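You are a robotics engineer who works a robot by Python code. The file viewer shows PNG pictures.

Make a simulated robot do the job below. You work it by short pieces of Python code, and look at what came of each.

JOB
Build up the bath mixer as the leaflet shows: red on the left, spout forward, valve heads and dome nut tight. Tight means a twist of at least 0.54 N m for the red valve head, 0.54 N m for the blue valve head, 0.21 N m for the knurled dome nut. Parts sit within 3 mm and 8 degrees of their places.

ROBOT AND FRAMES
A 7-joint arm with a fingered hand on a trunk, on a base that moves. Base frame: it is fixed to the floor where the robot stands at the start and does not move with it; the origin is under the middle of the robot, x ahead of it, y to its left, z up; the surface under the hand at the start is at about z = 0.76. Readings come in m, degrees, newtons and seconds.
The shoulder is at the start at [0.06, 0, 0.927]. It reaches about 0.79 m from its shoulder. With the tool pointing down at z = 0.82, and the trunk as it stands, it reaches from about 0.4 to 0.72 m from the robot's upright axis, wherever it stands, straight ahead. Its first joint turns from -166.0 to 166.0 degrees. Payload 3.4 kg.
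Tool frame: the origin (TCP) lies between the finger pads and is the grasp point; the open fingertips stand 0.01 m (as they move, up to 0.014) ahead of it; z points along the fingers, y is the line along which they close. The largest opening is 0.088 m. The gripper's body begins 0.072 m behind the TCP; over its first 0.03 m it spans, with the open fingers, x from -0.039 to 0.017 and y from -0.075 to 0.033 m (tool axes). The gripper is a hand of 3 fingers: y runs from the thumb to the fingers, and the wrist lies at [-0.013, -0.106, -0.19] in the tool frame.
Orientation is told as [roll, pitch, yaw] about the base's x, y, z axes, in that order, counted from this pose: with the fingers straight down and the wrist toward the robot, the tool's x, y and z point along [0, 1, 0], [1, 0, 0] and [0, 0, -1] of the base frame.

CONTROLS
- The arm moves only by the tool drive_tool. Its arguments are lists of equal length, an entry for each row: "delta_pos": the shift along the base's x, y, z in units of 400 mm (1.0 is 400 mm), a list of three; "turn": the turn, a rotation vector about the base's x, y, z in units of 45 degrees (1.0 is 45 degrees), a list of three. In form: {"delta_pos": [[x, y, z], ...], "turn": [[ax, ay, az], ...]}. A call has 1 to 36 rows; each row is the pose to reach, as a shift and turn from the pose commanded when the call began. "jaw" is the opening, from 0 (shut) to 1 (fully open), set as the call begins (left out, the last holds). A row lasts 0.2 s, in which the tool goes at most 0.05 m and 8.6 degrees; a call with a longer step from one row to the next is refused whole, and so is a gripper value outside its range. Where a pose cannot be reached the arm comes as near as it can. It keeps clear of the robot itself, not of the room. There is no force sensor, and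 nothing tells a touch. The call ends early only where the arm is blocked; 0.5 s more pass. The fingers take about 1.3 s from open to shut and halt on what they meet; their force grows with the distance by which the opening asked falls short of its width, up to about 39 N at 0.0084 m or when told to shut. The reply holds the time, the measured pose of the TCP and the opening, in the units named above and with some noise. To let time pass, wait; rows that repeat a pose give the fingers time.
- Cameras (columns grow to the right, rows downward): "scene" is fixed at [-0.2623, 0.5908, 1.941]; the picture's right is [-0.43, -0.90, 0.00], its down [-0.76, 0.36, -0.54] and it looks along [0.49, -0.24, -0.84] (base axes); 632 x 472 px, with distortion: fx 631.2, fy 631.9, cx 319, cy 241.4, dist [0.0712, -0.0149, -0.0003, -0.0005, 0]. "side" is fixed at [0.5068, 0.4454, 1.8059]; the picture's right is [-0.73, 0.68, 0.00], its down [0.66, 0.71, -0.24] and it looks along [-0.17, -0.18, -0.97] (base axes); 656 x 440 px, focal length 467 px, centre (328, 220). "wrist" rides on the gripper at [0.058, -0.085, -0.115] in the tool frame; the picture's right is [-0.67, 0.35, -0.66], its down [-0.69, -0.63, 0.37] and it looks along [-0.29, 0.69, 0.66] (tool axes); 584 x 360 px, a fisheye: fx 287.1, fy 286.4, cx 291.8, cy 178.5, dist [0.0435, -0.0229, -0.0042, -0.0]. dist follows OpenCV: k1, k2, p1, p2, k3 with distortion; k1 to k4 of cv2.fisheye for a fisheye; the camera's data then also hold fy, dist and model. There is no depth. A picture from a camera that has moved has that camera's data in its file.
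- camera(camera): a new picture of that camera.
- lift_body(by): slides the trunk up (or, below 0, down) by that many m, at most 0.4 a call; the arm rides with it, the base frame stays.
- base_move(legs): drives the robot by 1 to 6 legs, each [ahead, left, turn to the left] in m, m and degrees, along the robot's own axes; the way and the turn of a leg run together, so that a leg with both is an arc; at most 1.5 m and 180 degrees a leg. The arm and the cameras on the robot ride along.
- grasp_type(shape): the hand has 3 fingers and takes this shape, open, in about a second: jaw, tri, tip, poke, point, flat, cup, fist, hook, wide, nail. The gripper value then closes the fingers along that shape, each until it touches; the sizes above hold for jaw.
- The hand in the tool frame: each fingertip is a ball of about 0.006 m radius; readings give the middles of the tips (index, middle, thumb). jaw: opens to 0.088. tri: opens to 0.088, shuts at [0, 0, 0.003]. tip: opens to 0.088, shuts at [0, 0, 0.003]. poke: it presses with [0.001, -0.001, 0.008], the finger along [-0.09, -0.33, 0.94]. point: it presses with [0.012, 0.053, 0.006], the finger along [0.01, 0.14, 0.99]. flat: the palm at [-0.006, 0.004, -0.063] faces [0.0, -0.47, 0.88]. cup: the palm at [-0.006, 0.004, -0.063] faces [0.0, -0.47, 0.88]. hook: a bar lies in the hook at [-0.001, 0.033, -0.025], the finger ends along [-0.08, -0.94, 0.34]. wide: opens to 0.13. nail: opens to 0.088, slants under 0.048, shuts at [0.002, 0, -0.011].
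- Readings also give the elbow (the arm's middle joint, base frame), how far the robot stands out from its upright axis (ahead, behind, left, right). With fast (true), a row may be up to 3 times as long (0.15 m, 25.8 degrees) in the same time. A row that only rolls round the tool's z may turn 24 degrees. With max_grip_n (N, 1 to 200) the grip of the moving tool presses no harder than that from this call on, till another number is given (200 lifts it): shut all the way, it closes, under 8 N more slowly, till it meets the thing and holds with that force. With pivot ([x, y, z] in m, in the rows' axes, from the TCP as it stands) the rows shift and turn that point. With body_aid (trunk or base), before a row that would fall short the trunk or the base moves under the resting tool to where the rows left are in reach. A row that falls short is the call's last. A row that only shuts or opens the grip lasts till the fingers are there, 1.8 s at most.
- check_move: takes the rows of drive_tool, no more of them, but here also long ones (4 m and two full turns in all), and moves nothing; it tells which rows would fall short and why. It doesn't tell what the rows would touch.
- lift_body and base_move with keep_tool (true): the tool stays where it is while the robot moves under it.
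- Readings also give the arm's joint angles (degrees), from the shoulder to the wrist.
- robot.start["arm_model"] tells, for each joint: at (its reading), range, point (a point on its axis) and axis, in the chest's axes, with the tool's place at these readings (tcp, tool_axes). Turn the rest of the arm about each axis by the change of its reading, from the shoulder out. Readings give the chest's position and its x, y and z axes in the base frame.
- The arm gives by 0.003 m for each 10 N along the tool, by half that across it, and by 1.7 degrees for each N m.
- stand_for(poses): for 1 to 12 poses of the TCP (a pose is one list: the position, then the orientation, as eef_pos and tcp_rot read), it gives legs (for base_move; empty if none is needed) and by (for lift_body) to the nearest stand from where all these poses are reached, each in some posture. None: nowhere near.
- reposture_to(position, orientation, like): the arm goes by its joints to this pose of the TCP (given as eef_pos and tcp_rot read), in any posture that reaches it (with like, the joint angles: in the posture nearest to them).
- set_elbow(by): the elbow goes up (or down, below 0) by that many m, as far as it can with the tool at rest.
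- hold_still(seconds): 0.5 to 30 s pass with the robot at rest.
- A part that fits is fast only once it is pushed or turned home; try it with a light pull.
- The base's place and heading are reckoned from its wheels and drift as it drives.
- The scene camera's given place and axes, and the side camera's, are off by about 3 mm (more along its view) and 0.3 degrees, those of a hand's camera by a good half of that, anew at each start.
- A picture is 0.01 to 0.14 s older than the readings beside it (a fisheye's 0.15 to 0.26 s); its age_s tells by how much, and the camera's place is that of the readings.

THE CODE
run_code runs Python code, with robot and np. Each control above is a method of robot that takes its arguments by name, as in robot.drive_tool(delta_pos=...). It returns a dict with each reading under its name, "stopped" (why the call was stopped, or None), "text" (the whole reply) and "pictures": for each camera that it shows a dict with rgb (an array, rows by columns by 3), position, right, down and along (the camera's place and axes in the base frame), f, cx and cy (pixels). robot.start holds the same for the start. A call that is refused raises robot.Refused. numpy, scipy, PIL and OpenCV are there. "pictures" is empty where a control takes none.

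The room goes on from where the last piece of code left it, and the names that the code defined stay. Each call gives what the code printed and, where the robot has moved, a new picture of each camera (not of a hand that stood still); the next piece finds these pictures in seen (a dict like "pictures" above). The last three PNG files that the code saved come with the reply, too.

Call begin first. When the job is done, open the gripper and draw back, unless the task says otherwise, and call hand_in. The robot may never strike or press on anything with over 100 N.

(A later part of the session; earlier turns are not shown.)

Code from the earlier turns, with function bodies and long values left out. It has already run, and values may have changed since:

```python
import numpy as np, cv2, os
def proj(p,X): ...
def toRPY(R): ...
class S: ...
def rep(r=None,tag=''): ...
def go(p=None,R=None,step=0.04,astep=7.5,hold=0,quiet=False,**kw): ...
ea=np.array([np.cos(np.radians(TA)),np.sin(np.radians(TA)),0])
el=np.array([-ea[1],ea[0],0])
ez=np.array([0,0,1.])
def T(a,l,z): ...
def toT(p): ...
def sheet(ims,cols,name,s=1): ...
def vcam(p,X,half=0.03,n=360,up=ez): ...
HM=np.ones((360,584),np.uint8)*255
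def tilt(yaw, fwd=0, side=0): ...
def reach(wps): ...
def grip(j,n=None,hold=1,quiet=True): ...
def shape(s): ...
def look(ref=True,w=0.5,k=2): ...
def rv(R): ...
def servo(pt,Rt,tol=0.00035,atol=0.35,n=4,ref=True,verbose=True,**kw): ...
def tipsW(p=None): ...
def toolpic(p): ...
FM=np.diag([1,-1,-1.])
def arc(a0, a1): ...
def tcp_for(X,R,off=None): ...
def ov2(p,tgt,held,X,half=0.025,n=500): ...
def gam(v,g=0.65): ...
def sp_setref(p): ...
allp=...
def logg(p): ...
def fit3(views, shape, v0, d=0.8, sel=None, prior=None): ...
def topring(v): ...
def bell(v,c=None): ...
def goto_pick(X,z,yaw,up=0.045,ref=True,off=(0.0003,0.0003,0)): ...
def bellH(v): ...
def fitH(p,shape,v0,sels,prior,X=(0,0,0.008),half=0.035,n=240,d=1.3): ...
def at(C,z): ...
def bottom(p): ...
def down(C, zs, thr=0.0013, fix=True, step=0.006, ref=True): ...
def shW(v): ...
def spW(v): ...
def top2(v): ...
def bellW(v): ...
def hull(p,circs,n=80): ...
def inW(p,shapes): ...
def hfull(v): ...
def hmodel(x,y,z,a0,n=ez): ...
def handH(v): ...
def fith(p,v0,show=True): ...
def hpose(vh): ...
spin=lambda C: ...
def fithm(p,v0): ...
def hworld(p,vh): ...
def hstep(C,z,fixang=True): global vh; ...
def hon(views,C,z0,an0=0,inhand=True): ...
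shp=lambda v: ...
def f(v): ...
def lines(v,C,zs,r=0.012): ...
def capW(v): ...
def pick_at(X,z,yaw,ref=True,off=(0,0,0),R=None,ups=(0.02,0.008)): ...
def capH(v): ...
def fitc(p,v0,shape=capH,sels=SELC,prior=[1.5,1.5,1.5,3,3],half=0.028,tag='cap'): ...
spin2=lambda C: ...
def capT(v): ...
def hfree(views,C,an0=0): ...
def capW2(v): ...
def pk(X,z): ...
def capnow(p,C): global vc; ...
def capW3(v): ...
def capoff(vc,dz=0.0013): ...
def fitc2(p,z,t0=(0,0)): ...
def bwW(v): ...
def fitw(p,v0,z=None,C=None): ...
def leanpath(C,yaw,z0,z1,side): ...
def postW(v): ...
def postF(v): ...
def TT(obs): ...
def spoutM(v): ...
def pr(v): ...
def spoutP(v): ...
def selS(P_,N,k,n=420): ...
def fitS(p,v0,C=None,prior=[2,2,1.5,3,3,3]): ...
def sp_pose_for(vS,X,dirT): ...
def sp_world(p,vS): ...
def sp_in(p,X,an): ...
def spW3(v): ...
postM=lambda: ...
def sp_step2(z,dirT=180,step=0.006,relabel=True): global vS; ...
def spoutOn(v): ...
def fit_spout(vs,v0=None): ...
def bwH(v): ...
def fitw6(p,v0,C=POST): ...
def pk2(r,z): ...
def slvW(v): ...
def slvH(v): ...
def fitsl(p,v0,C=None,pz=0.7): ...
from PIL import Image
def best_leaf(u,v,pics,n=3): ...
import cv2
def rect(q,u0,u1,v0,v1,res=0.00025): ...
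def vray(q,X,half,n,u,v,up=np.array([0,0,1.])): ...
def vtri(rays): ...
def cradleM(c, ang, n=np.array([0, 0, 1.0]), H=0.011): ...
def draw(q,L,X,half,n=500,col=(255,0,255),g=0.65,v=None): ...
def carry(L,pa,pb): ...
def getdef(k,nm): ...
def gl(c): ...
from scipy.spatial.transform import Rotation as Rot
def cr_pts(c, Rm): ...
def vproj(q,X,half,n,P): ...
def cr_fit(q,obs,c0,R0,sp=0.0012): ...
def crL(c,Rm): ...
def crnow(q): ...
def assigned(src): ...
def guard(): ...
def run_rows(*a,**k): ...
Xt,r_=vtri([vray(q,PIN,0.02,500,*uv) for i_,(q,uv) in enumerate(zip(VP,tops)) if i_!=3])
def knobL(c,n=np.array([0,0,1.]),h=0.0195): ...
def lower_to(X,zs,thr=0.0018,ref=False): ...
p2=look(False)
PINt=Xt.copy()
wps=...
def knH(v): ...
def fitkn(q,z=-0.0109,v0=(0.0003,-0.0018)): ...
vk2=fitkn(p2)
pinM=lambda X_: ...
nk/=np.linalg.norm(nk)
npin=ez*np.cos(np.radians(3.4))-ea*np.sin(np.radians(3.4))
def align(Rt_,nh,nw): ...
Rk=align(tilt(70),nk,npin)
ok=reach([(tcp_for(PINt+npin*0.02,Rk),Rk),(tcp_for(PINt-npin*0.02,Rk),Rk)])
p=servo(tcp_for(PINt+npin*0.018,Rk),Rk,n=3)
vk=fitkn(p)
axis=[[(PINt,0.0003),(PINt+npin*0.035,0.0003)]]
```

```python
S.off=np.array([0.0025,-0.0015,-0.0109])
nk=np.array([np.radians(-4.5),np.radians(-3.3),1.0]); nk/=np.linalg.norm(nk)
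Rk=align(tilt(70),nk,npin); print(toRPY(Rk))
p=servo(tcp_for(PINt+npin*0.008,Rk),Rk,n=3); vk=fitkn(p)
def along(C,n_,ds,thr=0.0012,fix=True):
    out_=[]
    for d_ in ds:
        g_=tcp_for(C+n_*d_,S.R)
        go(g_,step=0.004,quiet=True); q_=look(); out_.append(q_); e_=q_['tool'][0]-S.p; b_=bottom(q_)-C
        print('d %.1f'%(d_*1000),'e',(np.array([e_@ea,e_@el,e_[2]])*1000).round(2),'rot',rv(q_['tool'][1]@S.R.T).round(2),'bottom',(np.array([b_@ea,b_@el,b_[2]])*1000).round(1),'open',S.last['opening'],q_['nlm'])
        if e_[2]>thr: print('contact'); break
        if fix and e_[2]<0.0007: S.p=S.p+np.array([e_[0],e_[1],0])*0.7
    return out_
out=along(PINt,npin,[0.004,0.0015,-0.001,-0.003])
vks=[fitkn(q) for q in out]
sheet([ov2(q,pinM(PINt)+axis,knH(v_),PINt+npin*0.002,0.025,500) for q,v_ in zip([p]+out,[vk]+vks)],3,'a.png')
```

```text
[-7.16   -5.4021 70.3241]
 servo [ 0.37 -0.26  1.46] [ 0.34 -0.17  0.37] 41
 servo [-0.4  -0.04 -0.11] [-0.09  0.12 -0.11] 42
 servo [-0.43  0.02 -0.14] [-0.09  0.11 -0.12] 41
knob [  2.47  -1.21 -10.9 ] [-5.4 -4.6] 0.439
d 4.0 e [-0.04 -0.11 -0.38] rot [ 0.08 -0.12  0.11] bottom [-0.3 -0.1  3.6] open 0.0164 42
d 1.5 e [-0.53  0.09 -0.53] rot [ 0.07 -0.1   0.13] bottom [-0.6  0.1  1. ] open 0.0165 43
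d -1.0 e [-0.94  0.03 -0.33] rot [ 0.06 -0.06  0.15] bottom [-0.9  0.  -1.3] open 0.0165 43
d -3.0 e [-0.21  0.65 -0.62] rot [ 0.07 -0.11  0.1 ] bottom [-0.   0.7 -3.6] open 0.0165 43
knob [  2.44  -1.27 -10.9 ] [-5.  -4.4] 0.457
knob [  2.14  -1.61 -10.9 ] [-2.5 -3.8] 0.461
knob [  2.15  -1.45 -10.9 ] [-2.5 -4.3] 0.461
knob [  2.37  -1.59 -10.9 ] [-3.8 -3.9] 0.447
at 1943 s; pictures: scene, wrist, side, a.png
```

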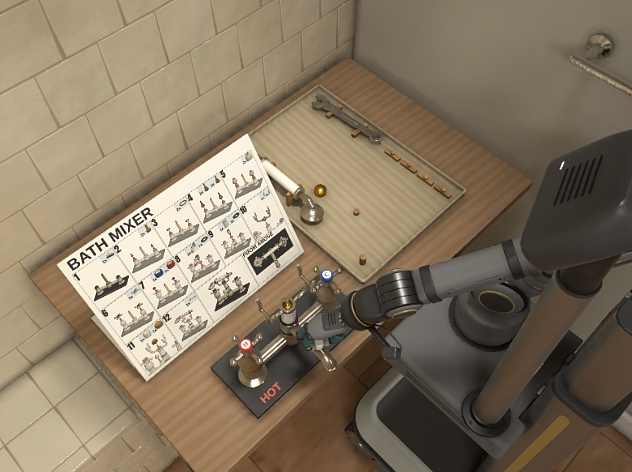

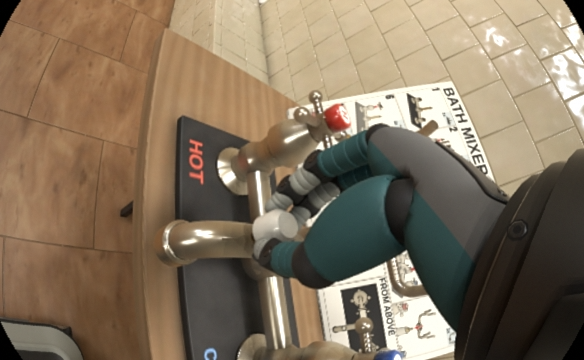

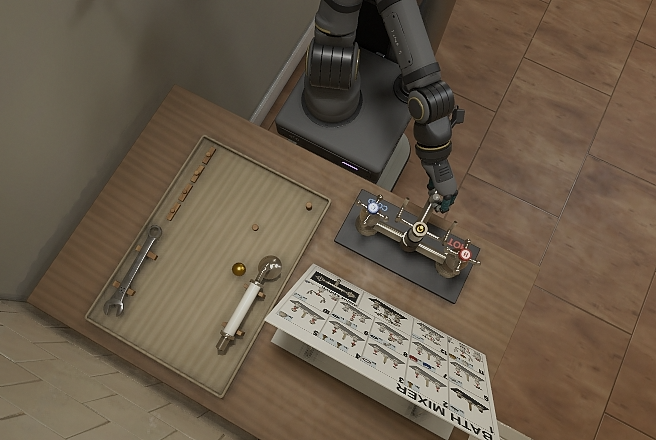

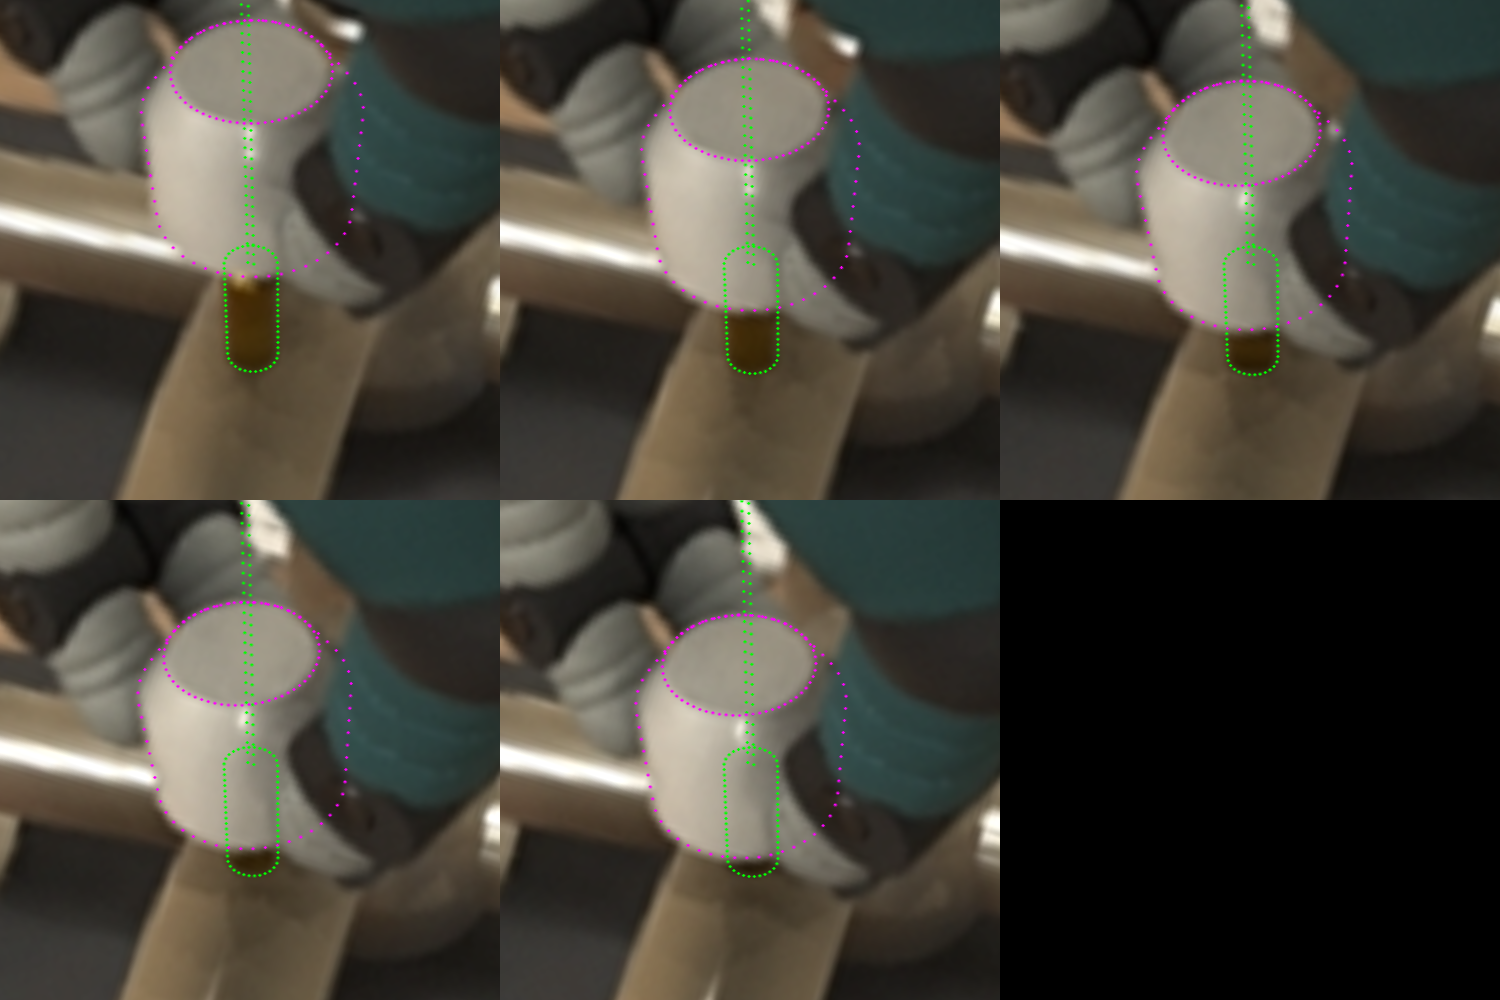

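```python
out=along(PINt,npin,[-0.005,-0.007,-0.009,-0.011,-0.013,-0.015],thr=0.0010)
vks=[fitkn(q) for q in out]
sheet([ov2(q,pinM(PINt)+axis,knH(v_),PINt-npin*0.004,0.025,500) for q,v_ in zip(out,vks)],3,'a.png')
```

```text
d -5.0 e [ 0.14 -0.06  0.16] rot [ 0.08 -0.08  0.14] bottom [ 0.5 -0.1 -4.8] open 0.016 44
d -7.0 e [-0.31  0.16  0.58] rot [ 0.1  -0.09  0.12] bottom [ 0.1  0.2 -6.4] open 0.0161 44
d -9.0 e [-0.23 -0.2   1.  ] rot [ 0.09 -0.12  0.11] bottom [ 0.3 -0.2 -8. ] open 0.0155 44
contact
knob [  2.86  -1.45 -10.9 ] [-6.5 -4.7] 0.425
knob [  2.38  -1.6  -10.9 ] [-5.4 -4.8] 0.419
knob [  2.63  -1.51 -10.9 ] [-7.4 -5.4] 0.419
at 1945 s; pictures: scene, wrist, side, a.png
```

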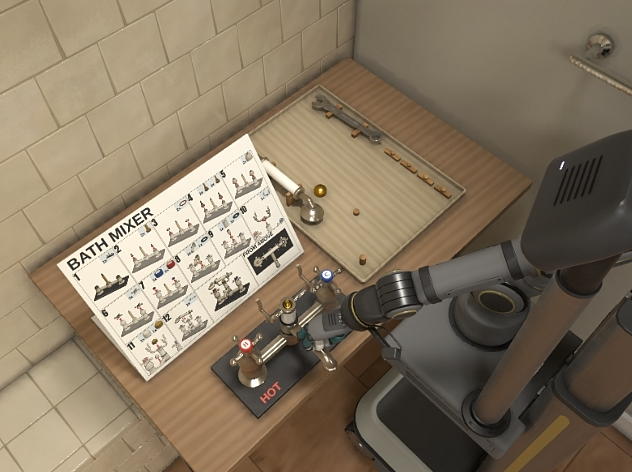

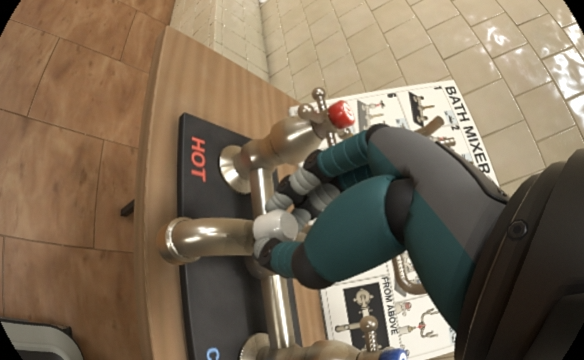

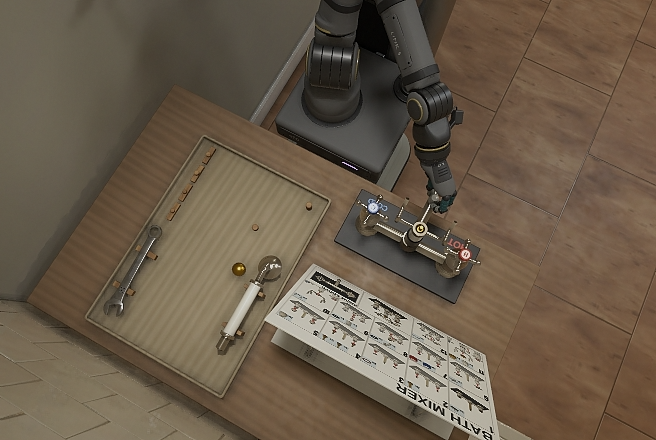

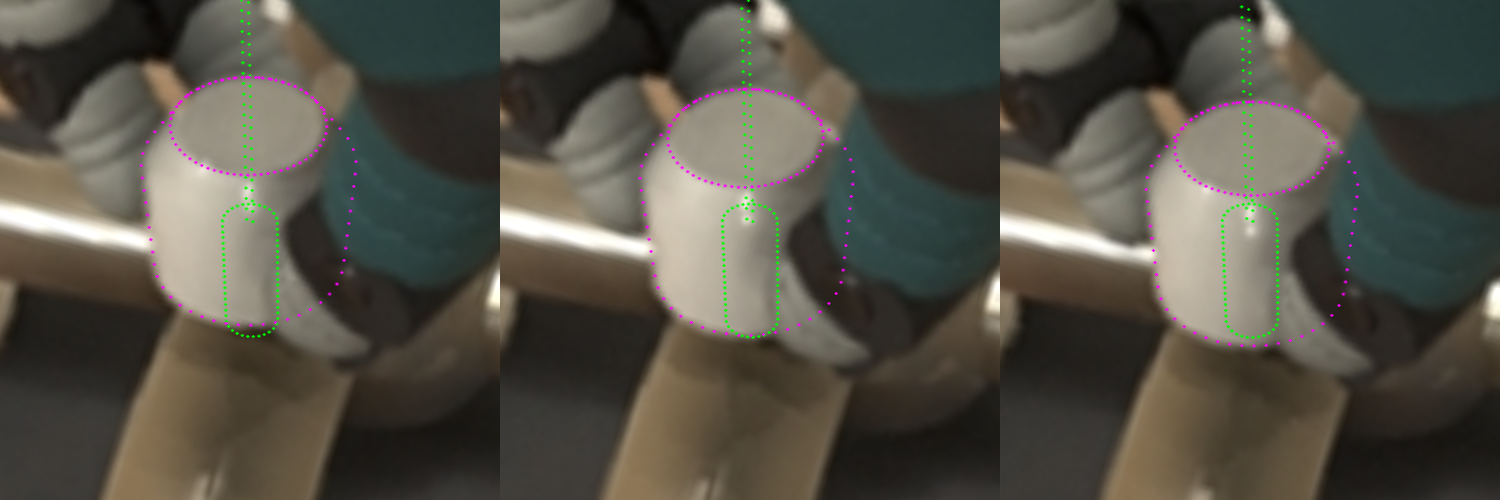

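```python
out=along(PINt,npin,[-0.0105,-0.012,-0.0135,-0.015,-0.0165,-0.018],thr=0.005,fix=False)
vks=[fitkn(q) for q in out]
sheet([ov2(q,pinM(PINt)+axis,knH(v_),PINt-npin*0.004,0.025,500) for q,v_ in zip(out,vks)],3,'a.png')
```

```text
d -10.5 e [-0.31 -0.66  1.39] rot [ 0.17 -0.11  0.18] bottom [ 0.3 -0.6 -9.1] open 0.0157 44
d -12.0 e [-0.39 -0.92  2.55] rot [ 0.22 -0.11  0.18] bottom [ 0.3 -0.9 -9.4] open 0.0158 44
d -13.5 e [-0.21 -0.55  3.58] rot [ 0.23 -0.08  0.19] bottom [ 0.6 -0.5 -9.9] open 0.016 44
d -15.0 e [-0.17  0.12  4.38] rot [ 0.28 -0.12  0.17] bottom [  0.8   0.2 -10.6] open 0.0161 44
d -16.5 e [-0.48  0.16  5.46] rot [ 0.37 -0.12  0.17] bottom [  0.5   0.2 -11. ] open 0.0163 43
contact
knob [  2.11  -2.26 -10.9 ] [-7.1 -5.7] 0.422
knob [  1.98  -2.45 -10.9 ] [-7.2 -5.6] 0.418
knob [  1.85  -2.84 -10.9 ] [-7.8 -4.6] 0.407
knob [  1.74  -3.18 -10.9 ] [-8.  -4.8] 0.404
knob [  1.37  -3.85 -10.9 ] [-7.3 -4.5] 0.412
at 1950 s; pictures: scene, wrist, side, a.png
```

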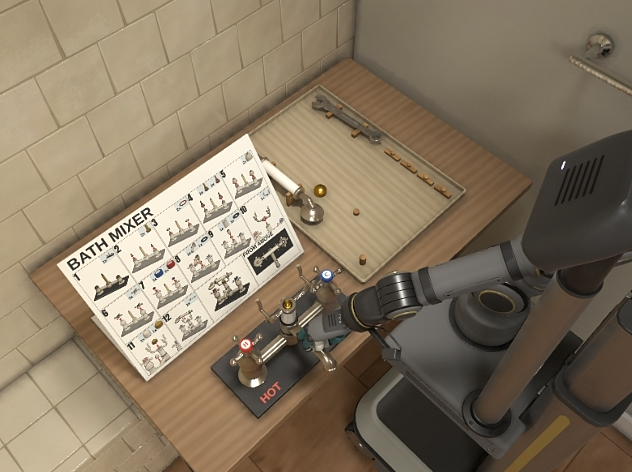

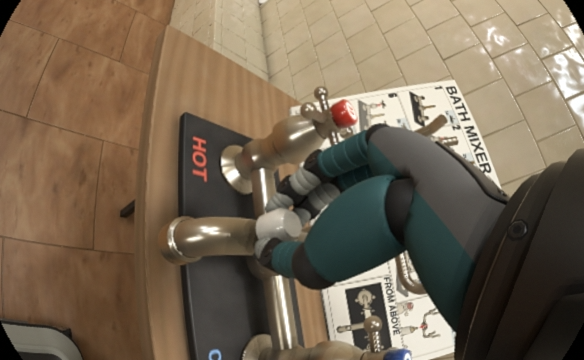

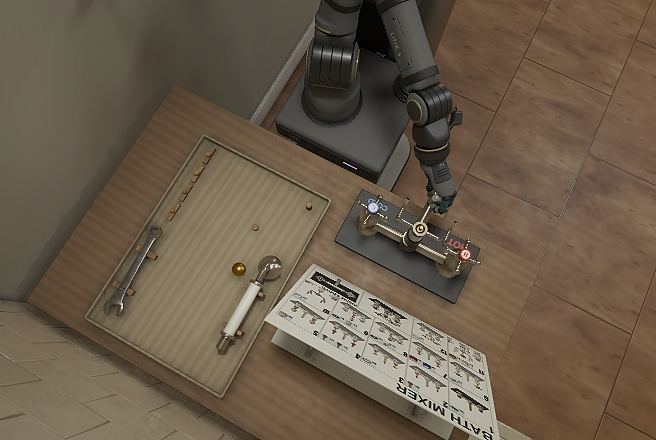

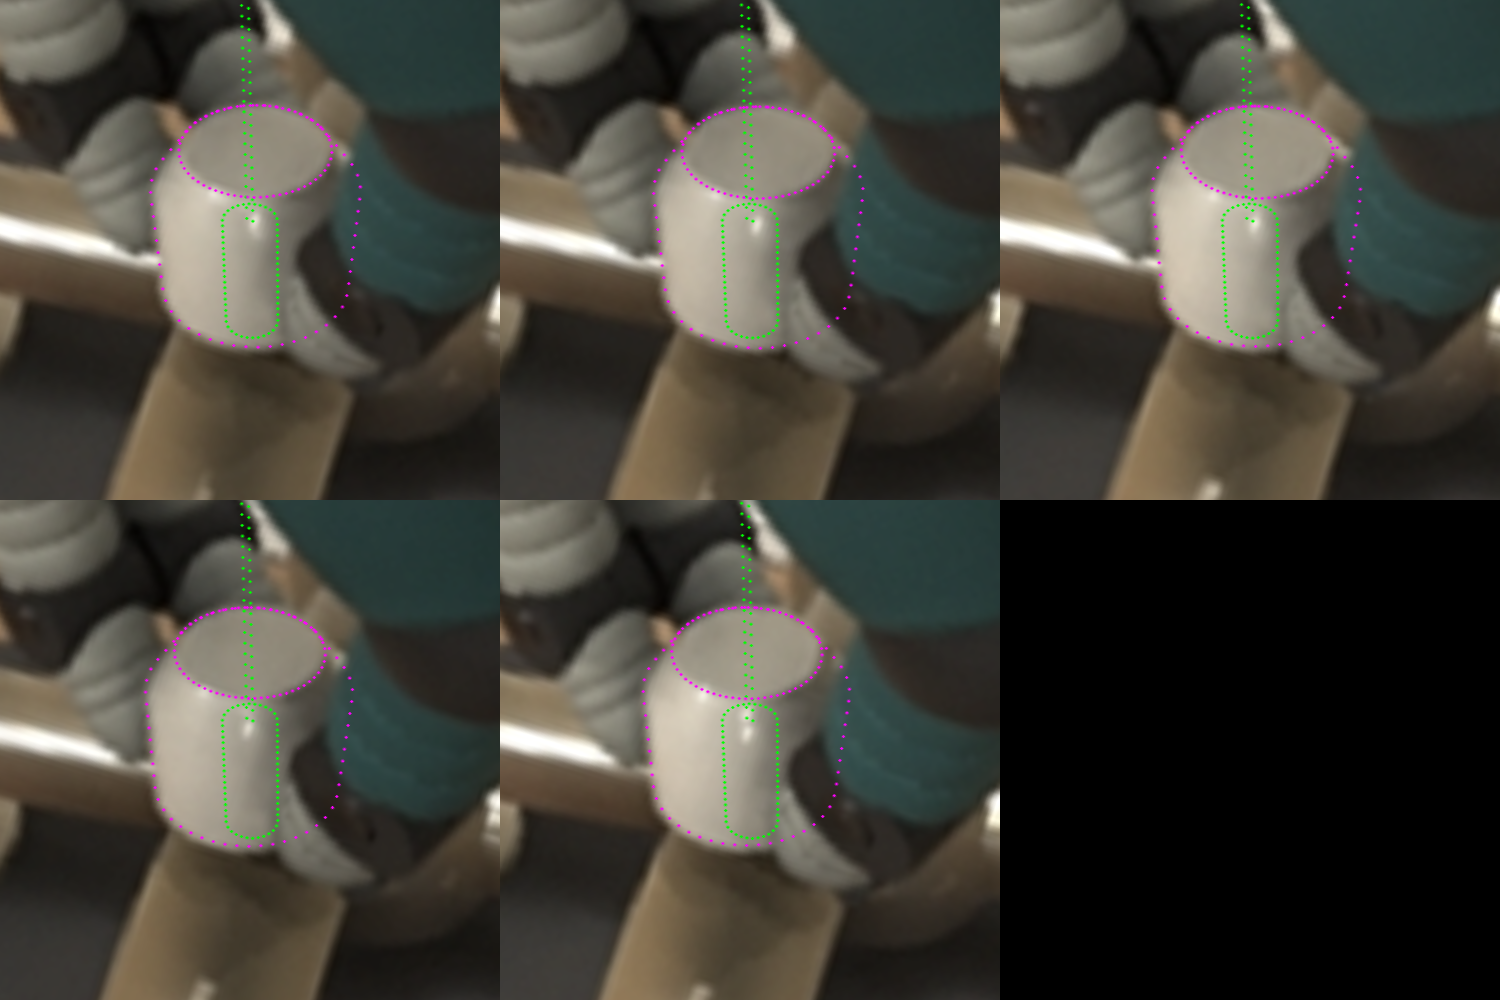

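```python
out=along(PINt,npin,[-0.012,-0.0095,-0.0075,-0.0055,-0.004],thr=0.02,fix=False)
vks=[fitkn(q,v0=(0.0015,-0.0035)) for q in out]
sheet([ov2(q,pinM(PINt)+axis,[],PINt-npin*0.012-ea*0.008,0.04,500) for q,v_ in zip(out,vks)],3,'a.png')
```

```text
d -12.0 e [-0.23 -0.16  2.15] rot [ 0.19 -0.11  0.15] bottom [ 0.5 -0.1 -9.8] open 0.0162 43
d -9.5 e [-0.25 -0.86  0.86] rot [ 0.09 -0.07  0.2 ] bottom [ 0.3 -0.8 -8.6] open 0.0161 45
d -7.5 e [ 0.55 -0.6   0.05] rot [ 0.04 -0.11  0.16] bottom [ 1.  -0.6 -7.4] open 0.0161 44
d -5.5 e [ 0.73 -0.52 -0.51] rot [ 0.03 -0.11  0.11] bottom [ 1.1 -0.5 -6. ] open 0.0159 44
d -4.0 e [ 0.77 -0.32 -1.22] rot [ 0.01 -0.1   0.1 ] bottom [ 1.  -0.3 -5.2] open 0.0159 44
knob [  2.07  -2.88 -10.9 ] [-7.8 -4.4] 0.402
knob [  2.4   -2.13 -10.9 ] [-7.4 -5.1] 0.419
knob [  2.64  -1.87 -10.9 ] [-7.7 -5.4] 0.409
knob [  2.65  -1.63 -10.9 ] [-8.6 -5.7] 0.414
knob [  2.67  -1.56 -10.9 ] [-9.1 -6.2] 0.407
at 1955 s; pictures: scene, wrist, side, a.png
```

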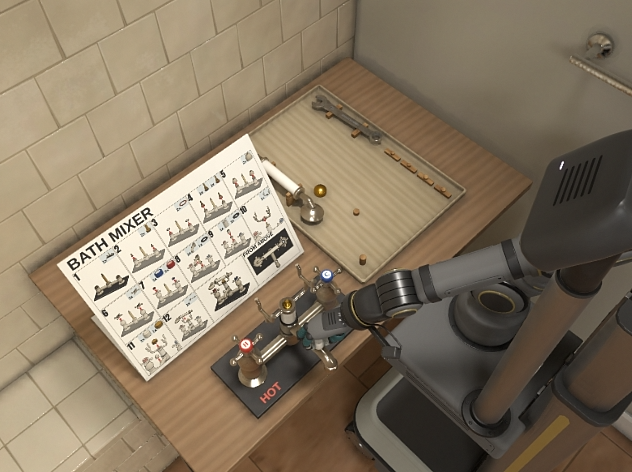

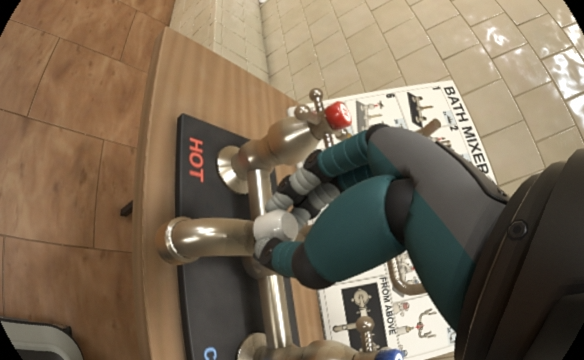

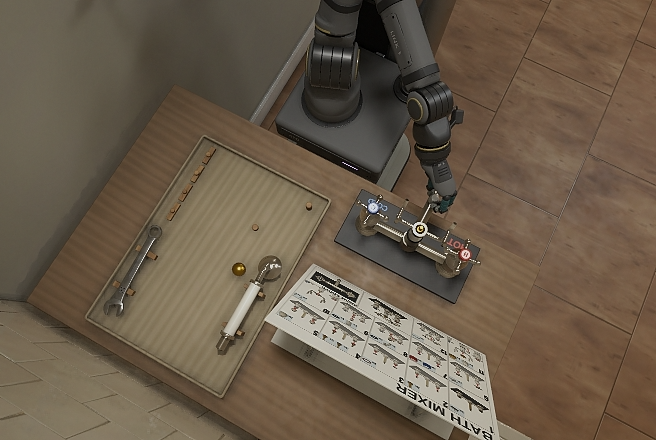

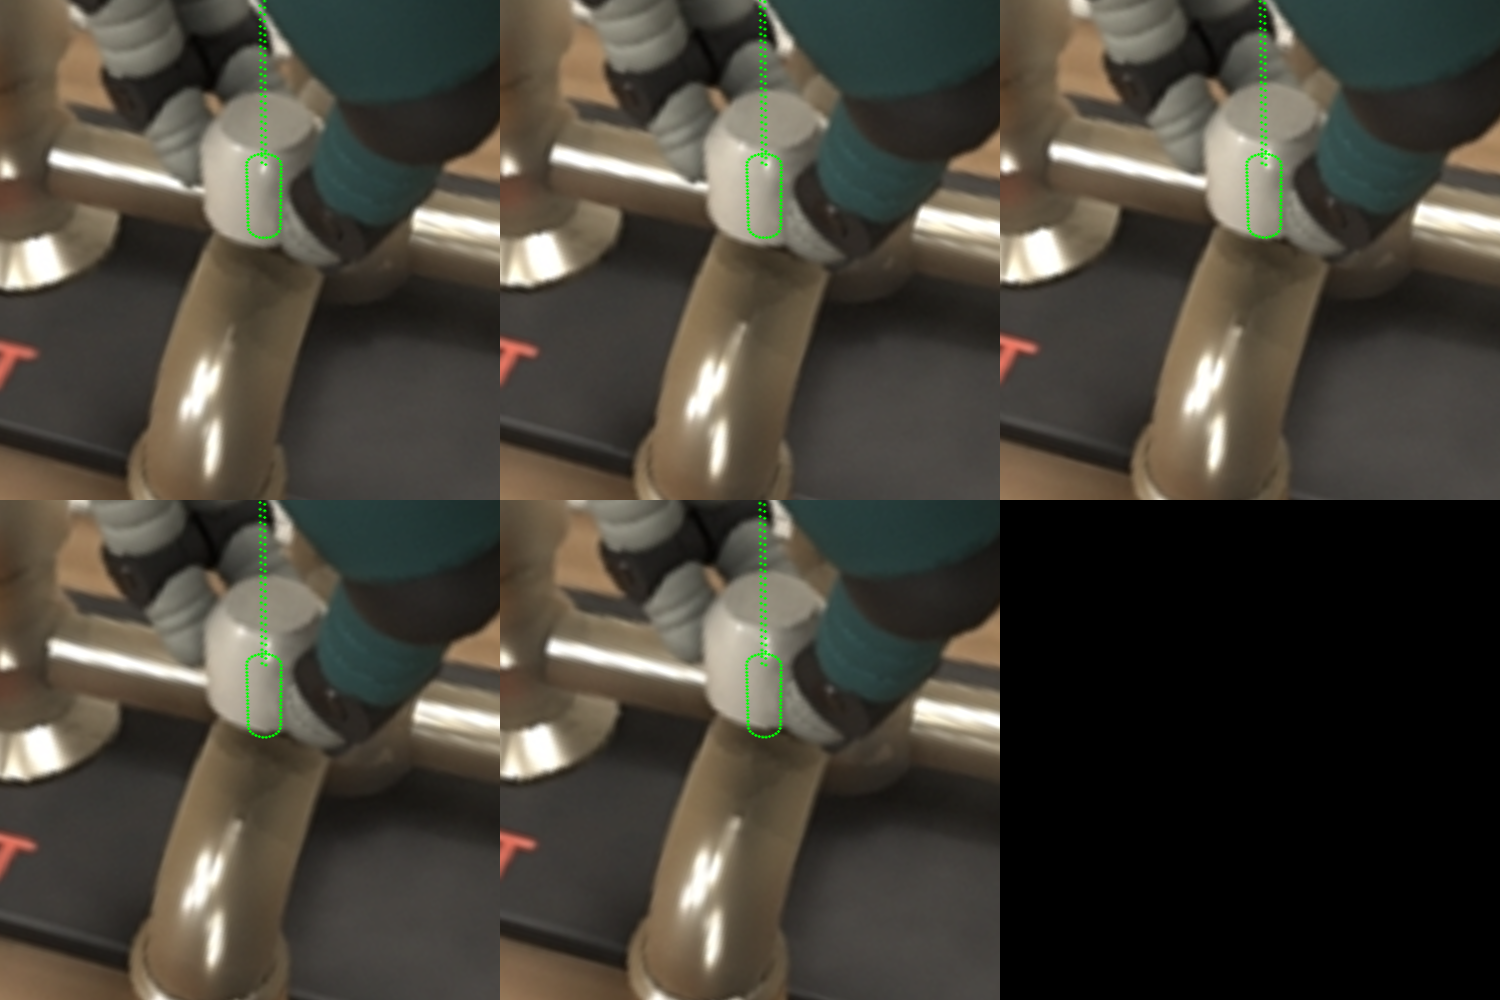

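```python
S.off=np.array([0.0026,-0.0016,-0.0109])
nk=np.array([np.radians(-7.0),np.radians(-4.8),1.0]); nk/=np.linalg.norm(nk)
Rk=align(tilt(70),nk,npin); print(toRPY(Rk))
ok=reach([(tcp_for(PINt-npin*0.005,Rk),Rk),(tcp_for(PINt-npin*0.022,Rk),Rk)]); print(ok)
if ok[0]:
    go(tcp_for(PINt-npin*0.005,Rk)-np.array([0.0005,-0.0003,0]),Rk,astep=1.5)
    out=along(PINt,npin,[-0.0075,-0.010,-0.013,-0.016,-0.018,-0.020],thr=0.0075,fix=False)
    vks=[fitkn(q,v0=(0.0015,-0.0035)) for q in out]
    sheet([ov2(q,pinM(PINt)+axis,[],PINt-npin*0.008,0.03,500) for q,v_ in zip(out,vks)],3,'a.png')
```

```text
[-9.6476 -6.861  70.5423]
(True, 'every row is in reach\nfingertips at the last pose, as now bent (base frame): [[0.157, 0.405, 0.874], [0.17, 0.4, 0.877], [0.155, 0.379, 0.874]]')
 t 1956.6 pos [0.1567, 0.3917, 0.8934] rot [-9.6, -6.6, 70.7] open 0.0145 err mm [ 1.1  0.7 -0.4] deg [-0.2  0.1 -0.1] q [-21.6, -28.0, 44.4, 137.0, -1.3, 23.1, 16.1] 
d -7.5 e [-0.03 -0.59  0.11] rot [-0.2   0.15 -0.13] bottom [ 0.4 -0.6 -7.4] open 0.0151 40
d -10.0 e [-0.49 -0.99  1.19] rot [-0.1   0.12 -0.15] bottom [ 0.1 -1.  -8.8] open 0.016 41
d -13.0 e [-0.75 -0.56  3.17] rot [-0.    0.06 -0.17] bottom [ 0.  -0.6 -9.8] open 0.0163 39
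d -16.0 e [-0.72 -0.58  5.34] rot [ 0.32 -0.05 -0.06] bottom [  0.3  -0.5 -10.6] open 0.0167 38
d -18.0 e [-0.92 -0.29  6.76] rot [ 0.43 -0.08 -0.01] bottom [  0.2  -0.2 -11.2] open 0.0165 39
d -20.0 e [-0.95  0.37  7.1 ] rot [ 0.51 -0.19 -0.02] bottom [  0.3   0.5 -12.8] open 0.0167 38
knob [  3.    -1.42 -10.9 ] [-10.2  -5.3] 0.384
knob [  2.37  -2.55 -10.9 ] [-9.7 -6.6] 0.373
knob [  1.96  -3.45 -10.9 ] [-9.6 -6.1] 0.379
knob [  1.43  -4.3  -10.9 ] [-9.2 -5.5] 0.369
knob [  1.1   -4.81 -10.9 ] [-9.1 -5.6] 0.343
knob [  2.61  -4.15 -10.9 ] [ 2.3 -2.3] 0.175
at 1963 s; pictures: scene, wrist, side, a.png
```

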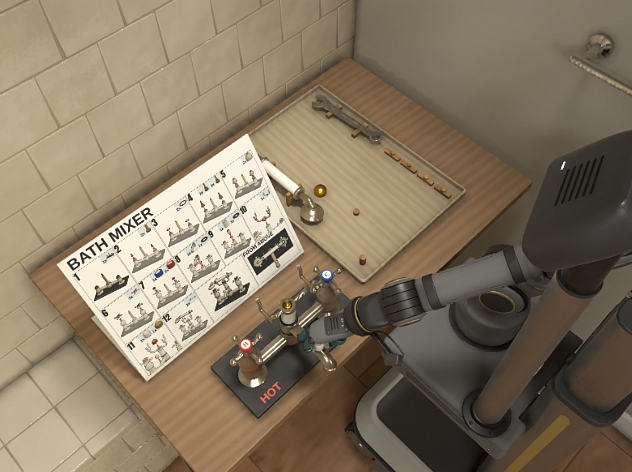

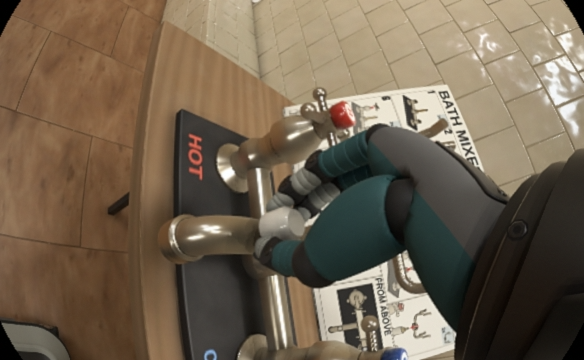

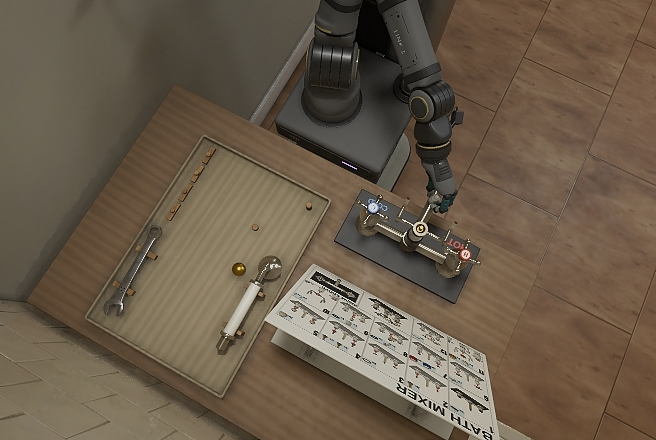

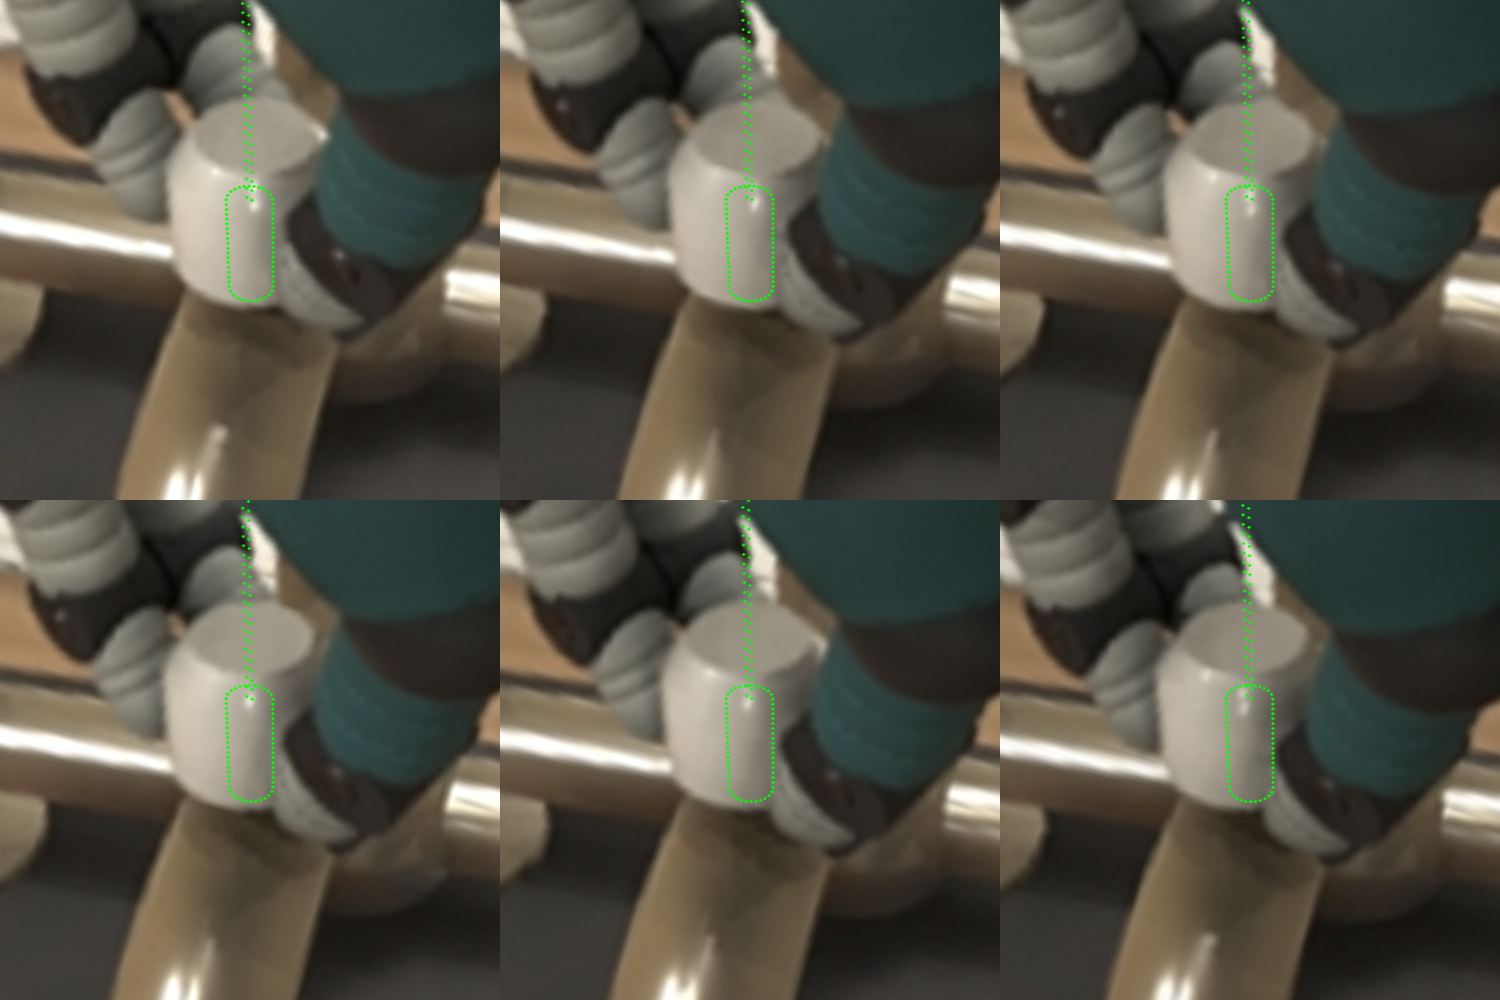

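```python
out=along(PINt,npin,[-0.016,-0.012],thr=0.02,fix=False)
grip(0.36,hold=2); p1=look()
go(S.p+np.array([0,0,0.035]),S.R,step=0.015,quiet=True); p2=look()
wps=[(T(0.275,0.32,0.94),tilt(95)),(T(0.275,0.335,0.935),tilt(108,20))]
ok=reach(wps); print(ok)
VK2=[p1,p2]
for w_ in (wps if ok[0] else wps[:1]):
    go(*w_); VK2.append(look())
def knW(c,n_): return [[(c,0.0095,n_),(c+0.0125*n_,0.0102,n_),(c+0.017*n_,0.0073,n_)],[(c+0.017*n_,0.0073,n_)]]
sheet([ov2(q,pinM(PINt)+knW(PINt-npin*0.0083,npin),[],PINt-npin*0.004,0.025,500) for q in VK2],2,'a.png')
```

```text
d -16.0 e [-0.53 -0.07  4.11] rot [ 0.33 -0.1  -0.03] bottom [  0.5  -0.  -11.8] open 0.0164 38
d -12.0 e [-0.3  -1.33  1.67] rot [ 0.04 -0.02 -0.1 ] bottom [  0.4  -1.3 -10.3] open 0.0157 38
(True, 'every row is in reach\nfingertips at the last pose, as now bent (base frame): [[0.137, 0.424, 0.94], [0.152, 0.428, 0.94], [0.158, 0.386, 0.925]]')
 t 1970.6 pos [0.1561, 0.392, 0.941] rot [-0.2, -0.2, 95.5] open 0.0319 err mm [ 1.1 -0.1  0.8] deg [ 0.2 -0.2  0.3] q [-51.1, -18.6, 4.0, 125.0, 21.9, 40.2, -34.1] 
 t 1972.4 pos [0.1518, 0.4061, 0.934] rot [-0.1, -20.0, 107.9] open 0.0319 err mm [ 1.6 -0.2 -1.2] deg [ 0.  -0.1 -0.4] q [-70.4, -21.4, -21.7, 136.2, 60.1, 31.3, -86.4]
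at 1973 s; pictures: scene, wrist, side, a.png
```

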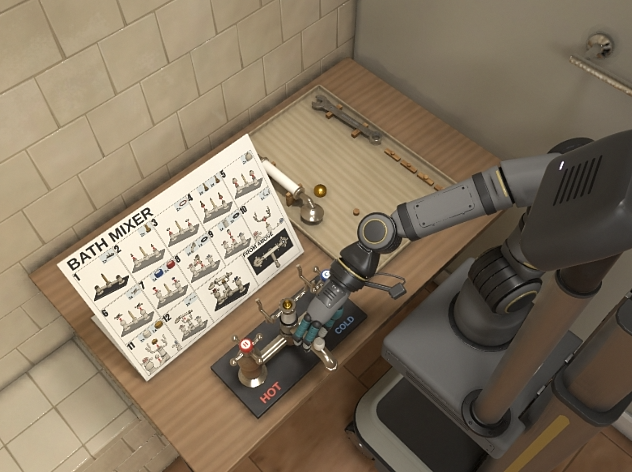

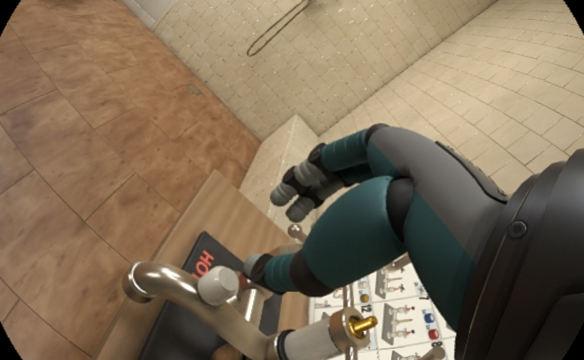

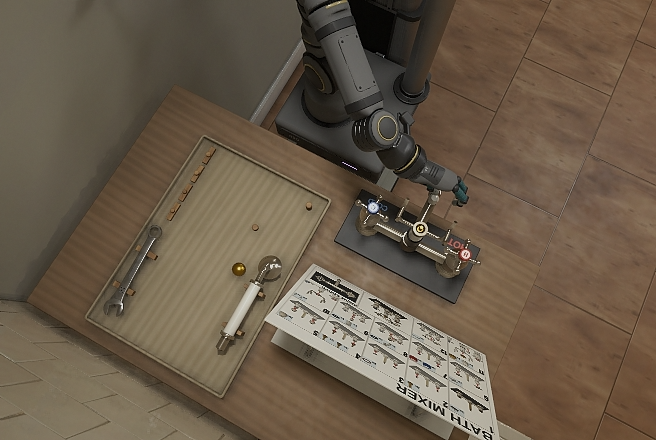

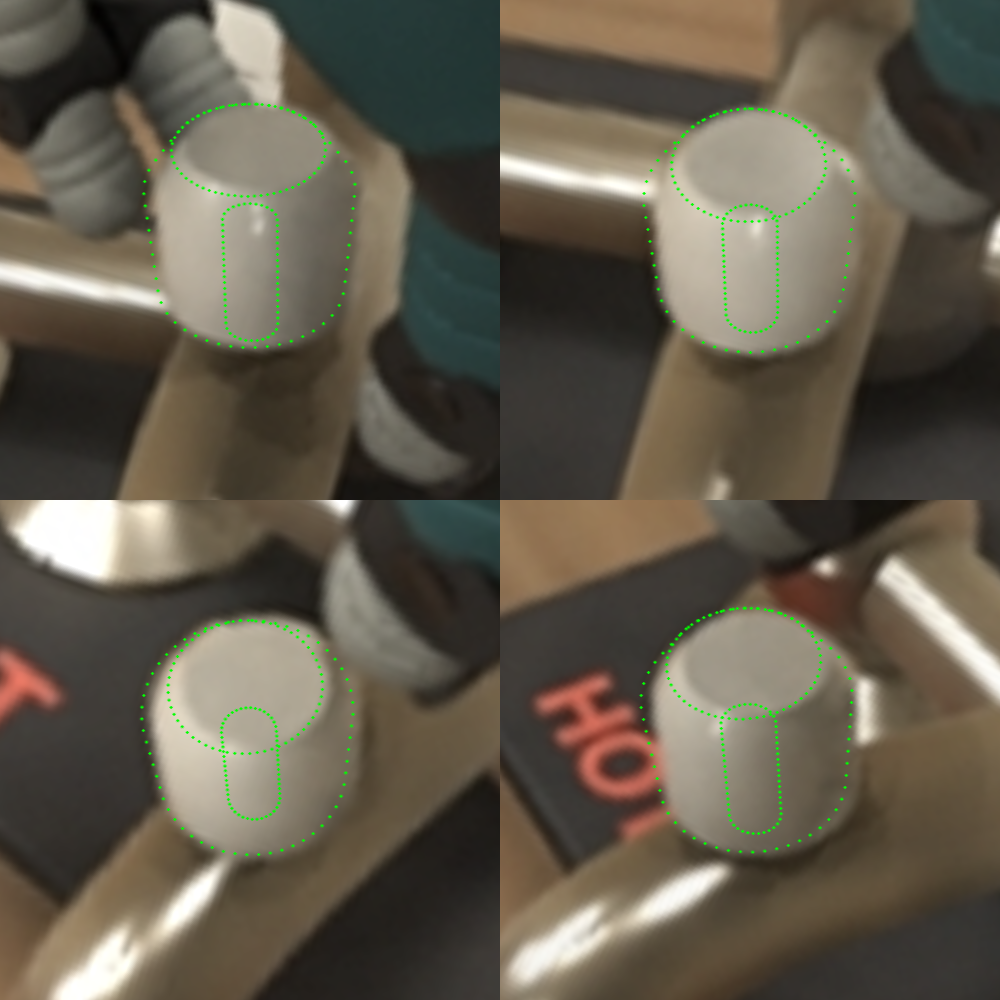

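```python
Ol=T(0.647,0.574,1.02); l1=-el; l2=T(0.497,0.574,0.76)-Ol; l2/=np.linalg.norm(l2)
def rectL(q,u0,u1,v0,v1,res=0.0001):
    uu,vv_=np.meshgrid(np.arange(u0,u1,res),np.arange(v0,v1,res))
    X_=Ol+uu[...,None]*l1+vv_[...,None]*l2
    uv=np.array(proj(q,X_.reshape(-1,3))).reshape(uu.shape+(2,)).astype(np.float32)
    m_=cv2.remap(HM,uv[...,0],uv[...,1],cv2.INTER_NEAREST)
    return cv2.remap(q['rgb'],uv[...,0],uv[...,1],cv2.INTER_CUBIC),m_
import json,glob
print(open(sorted(glob.glob('pics/*_wrist.json'))[10]).read()[:600])
```

```text
{"position": [0.1035, 0.538, 1.0181], "right": [0.56, -0.5063, 0.6558], "down": [-0.3543, -0.8619, -0.3629], "along": [0.749, -0.0292, -0.662], "f": 287.1, "cx": 291.8, "cy": 178.5, "fy": 286.4, "dist": [0.0435, -0.0229, -0.0042, -0.0], "model": "fisheye", "age_s": 0.197}
at 1973 s; pictures: none, as the robot has not moved
```

```python
nl=np.cross(l1,l2)
def loadp(fn):
    d_=json.load(open(fn)); 
    for k_ in ('position','right','down','along'): d_[k_]=np.array(d_[k_])
    d_['fn']=fn; return d_
ALLW=[loadp(fn) for fn in glob.glob('pics/*_wrist.json')]
def stack(u0,u1,v0,v1,ref,res=0.0002,nmax=120):
    cs=[Ol+u_*l1+v_*l2 for u_ in (u0,u1) for v_ in (v0,v1)]+[Ol+(u0+u1)/2*l1+(v0+v1)/2*l2]
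    cand=[]
    for d_ in ALLW:
        V_=np.array(cs)-d_['position']
        if (V_@d_['along']).min()<0.05: continue
        uv=np.array(proj(d_,np.array(cs)))
        if uv[:,0].min()<8 or uv[:,0].max()>575 or uv[:,1].min()<8 or uv[:,1].max()>352: continue
        if min(HM[int(b_),int(a_)] for a_,b_ in uv)<128: continue
        ar=abs(np.cross(uv[1]-uv[0],uv[2]-uv[0])); cand.append((-ar,d_['fn'],d_))
    cand.sort(key=lambda t:t[:2]); print(len(cand),[round(np.sqrt(-c_[0]/(u1-u0)/(v1-v0))/1000,2) for c_ in cand[:200:20]])
    R_,_=rectL(ref,u0,u1,v0,v1,res); g0=cv2.GaussianBlur(cv2.cvtColor(R_,cv2.COLOR_RGB2GRAY).astype(np.float32),(0,0),2)
    acc=[];last=[]
    for _,fn,d_ in cand:
        if any(np.linalg.norm(d_['position']-x_)<0.0006 for x_ in last): continue
        q_=dict(d_); q_['rgb']=np.array(Image.open(fn[:-5]+'.png').convert('RGB'))
        pad=0.008; A_,m_=rectL(q_,u0-pad,u1+pad,v0-pad,v1+pad,res); g_=cv2.GaussianBlur(cv2.cvtColor(A_,cv2.COLOR_RGB2GRAY).astype(np.float32),(0,0),2)
        mt=cv2.matchTemplate(g_,g0,cv2.TM_CCOEFF_NORMED); _,mx,_,loc=cv2.minMaxLoc(mt)
        if mx<0.85: continue
        W=np.array([[1,0,loc[0]],[0,1,loc[1]]],np.float32)
        try: cc,W=cv2.findTransformECC(g0,g_,W,cv2.MOTION_AFFINE,(3,40,1e-5))
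        except Exception: continue
        if cc<0.96: continue
        acc.append(cv2.warpAffine(A_,W,g0.shape[::-1],flags=cv2.INTER_CUBIC|cv2.WARP_INVERSE_MAP).astype(np.float32)); last.append(d_['position'])
        if len(acc)>=nmax: break
    print('used',len(acc))
    M_=np.mean(acc,0); M_=M_+1.8*(M_-cv2.GaussianBlur(M_,(0,0),0.0009/res))
    return np.clip(M_,0,255).astype(np.uint8)
FIN=stack(0.175,0.285,0.21,0.295,allp[105],res=0.0001,nmax=50)
Image.fromarray(FIN).save('a.png')
```

```text
102 [np.float64(0.9), np.float64(0.76), np.float64(0.68), np.float64(0.39), np.float64(0.39), np.float64(0.3)]
used 8
at 1973 s; pictures: a.png
```

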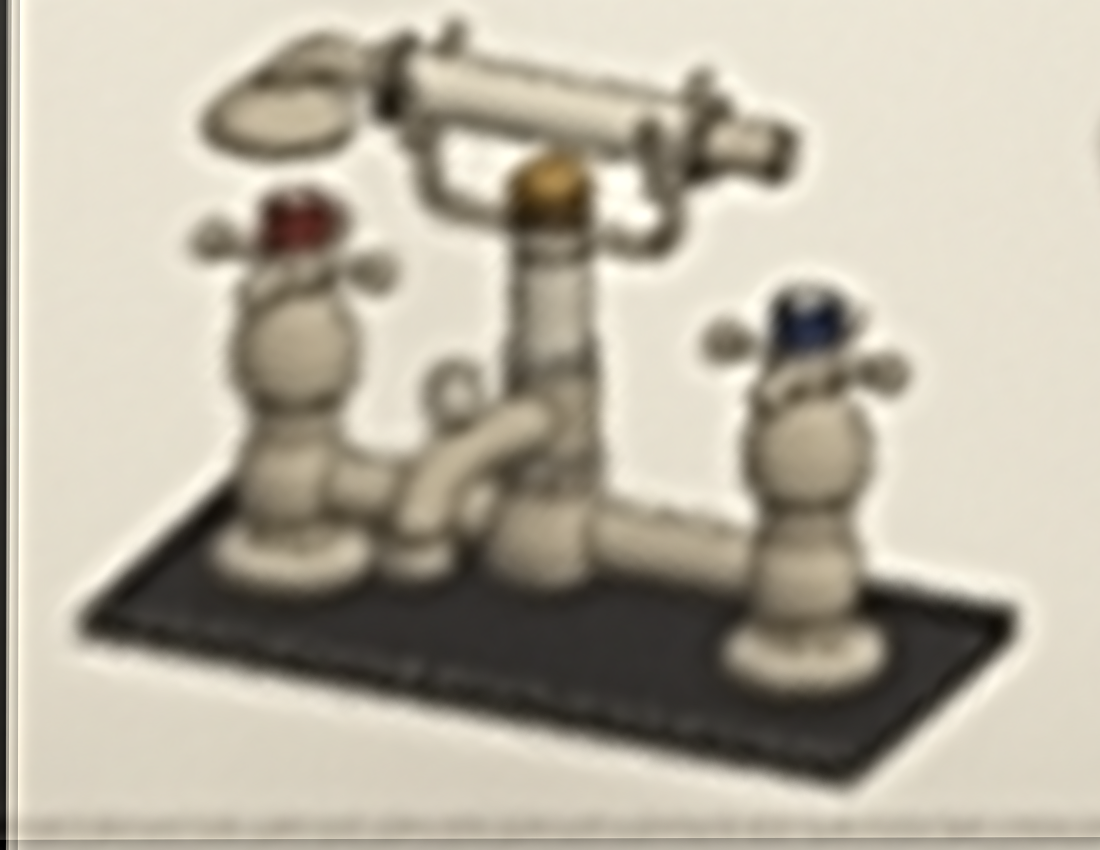

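```python
def fitknW(views,c0_,n0=npin):
    vs=[vcam(q,c0_+n0*0.008,0.022,220) for q in views]
    def sh(u):
        n_=n0+np.array([u[3],u[4],0])/0.02; n_/=np.linalg.norm(n_); return knW(np.array(u[:3]),n_)
    v_,s_=fit3(vs,sh,[*c0_,0,0],d=1.3,prior=[4,4,4,3,3])
    n_=n0+np.array([v_[3],v_[4],0])/0.02; n_/=np.linalg.norm(n_)
    print('knob bottom',toT(v_[:3]),'top',toT(v_[:3]+0.017*n_),'lean a,l deg',np.degrees([n_@ea,n_@el]).round(1),round(float(s_),3)); return v_[:3],n_
kb,kn=fitknW(VK2,PINt-npin*0.0083)
go(T(0.275,0.32,0.95),tilt(75))
shape('poke'); print(S.last['fingertips'])
KT=kb+0.017*kn
ball=np.array([0.0015,0.0015,0.0023])
Rp_=tilt(70)
p=servo(KT+ez*(0.006+0.008)-Rp_@ball,Rp_,n=3); rep()
print([toT(np.array(t)) for t in tipsW()])
sheet([ov2(p,knW(kb,kn)+[[(p['tool'][0]+p['tool'][1]@ball,0.006,None)]],[],KT,0.03,700)],1,'a.png')
```

```text
knob bottom [0.2769 0.3203 0.8792] top [0.2771 0.3207 0.8962] lean a,l deg [0.8 1.4] 0.497
 t 1974.5 pos [0.157, 0.3911, 0.951] rot [-0.2, 0.2, 75.0] open 0.0319 err mm [ 2.  -1.   0.8] deg [-0.2 -0.1 -0.2] q [-32.6, -23.5, 24.8, 125.1, 12.5, 39.9, -4.3] 
[[0.0004, 0.0062, 0.0043], [-0.0083, -0.0019, -0.035], [0.0103, 0.003, -0.0321]]
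 servo [-1.35  1.24  0.54] [0.11 0.21 0.01] 59
 servo [-0.6  -0.45 -0.02] [0.1  0.23 0.  ] 59
 servo [0.08 0.44 0.3 ] [-0.09 -0.18 -0.01] 58
 t 1979.4 pos [0.1586, 0.3907, 0.9126] rot [0.2, 0.0, 70.3] open 0.0002 err mm [ 0.9 -0.9 -0.1] deg [0.1 0.2 0.1] q [-29.5, -22.5, 30.0, 130.7, 10.0, 32.6, 3.3] 
[array([0.2751, 0.3191, 0.9102]), array([0.2823, 0.3108, 0.9516]), array([0.2719, 0.3196, 0.9481])]
at 1979 s; pictures: scene, wrist, side, a.png
```

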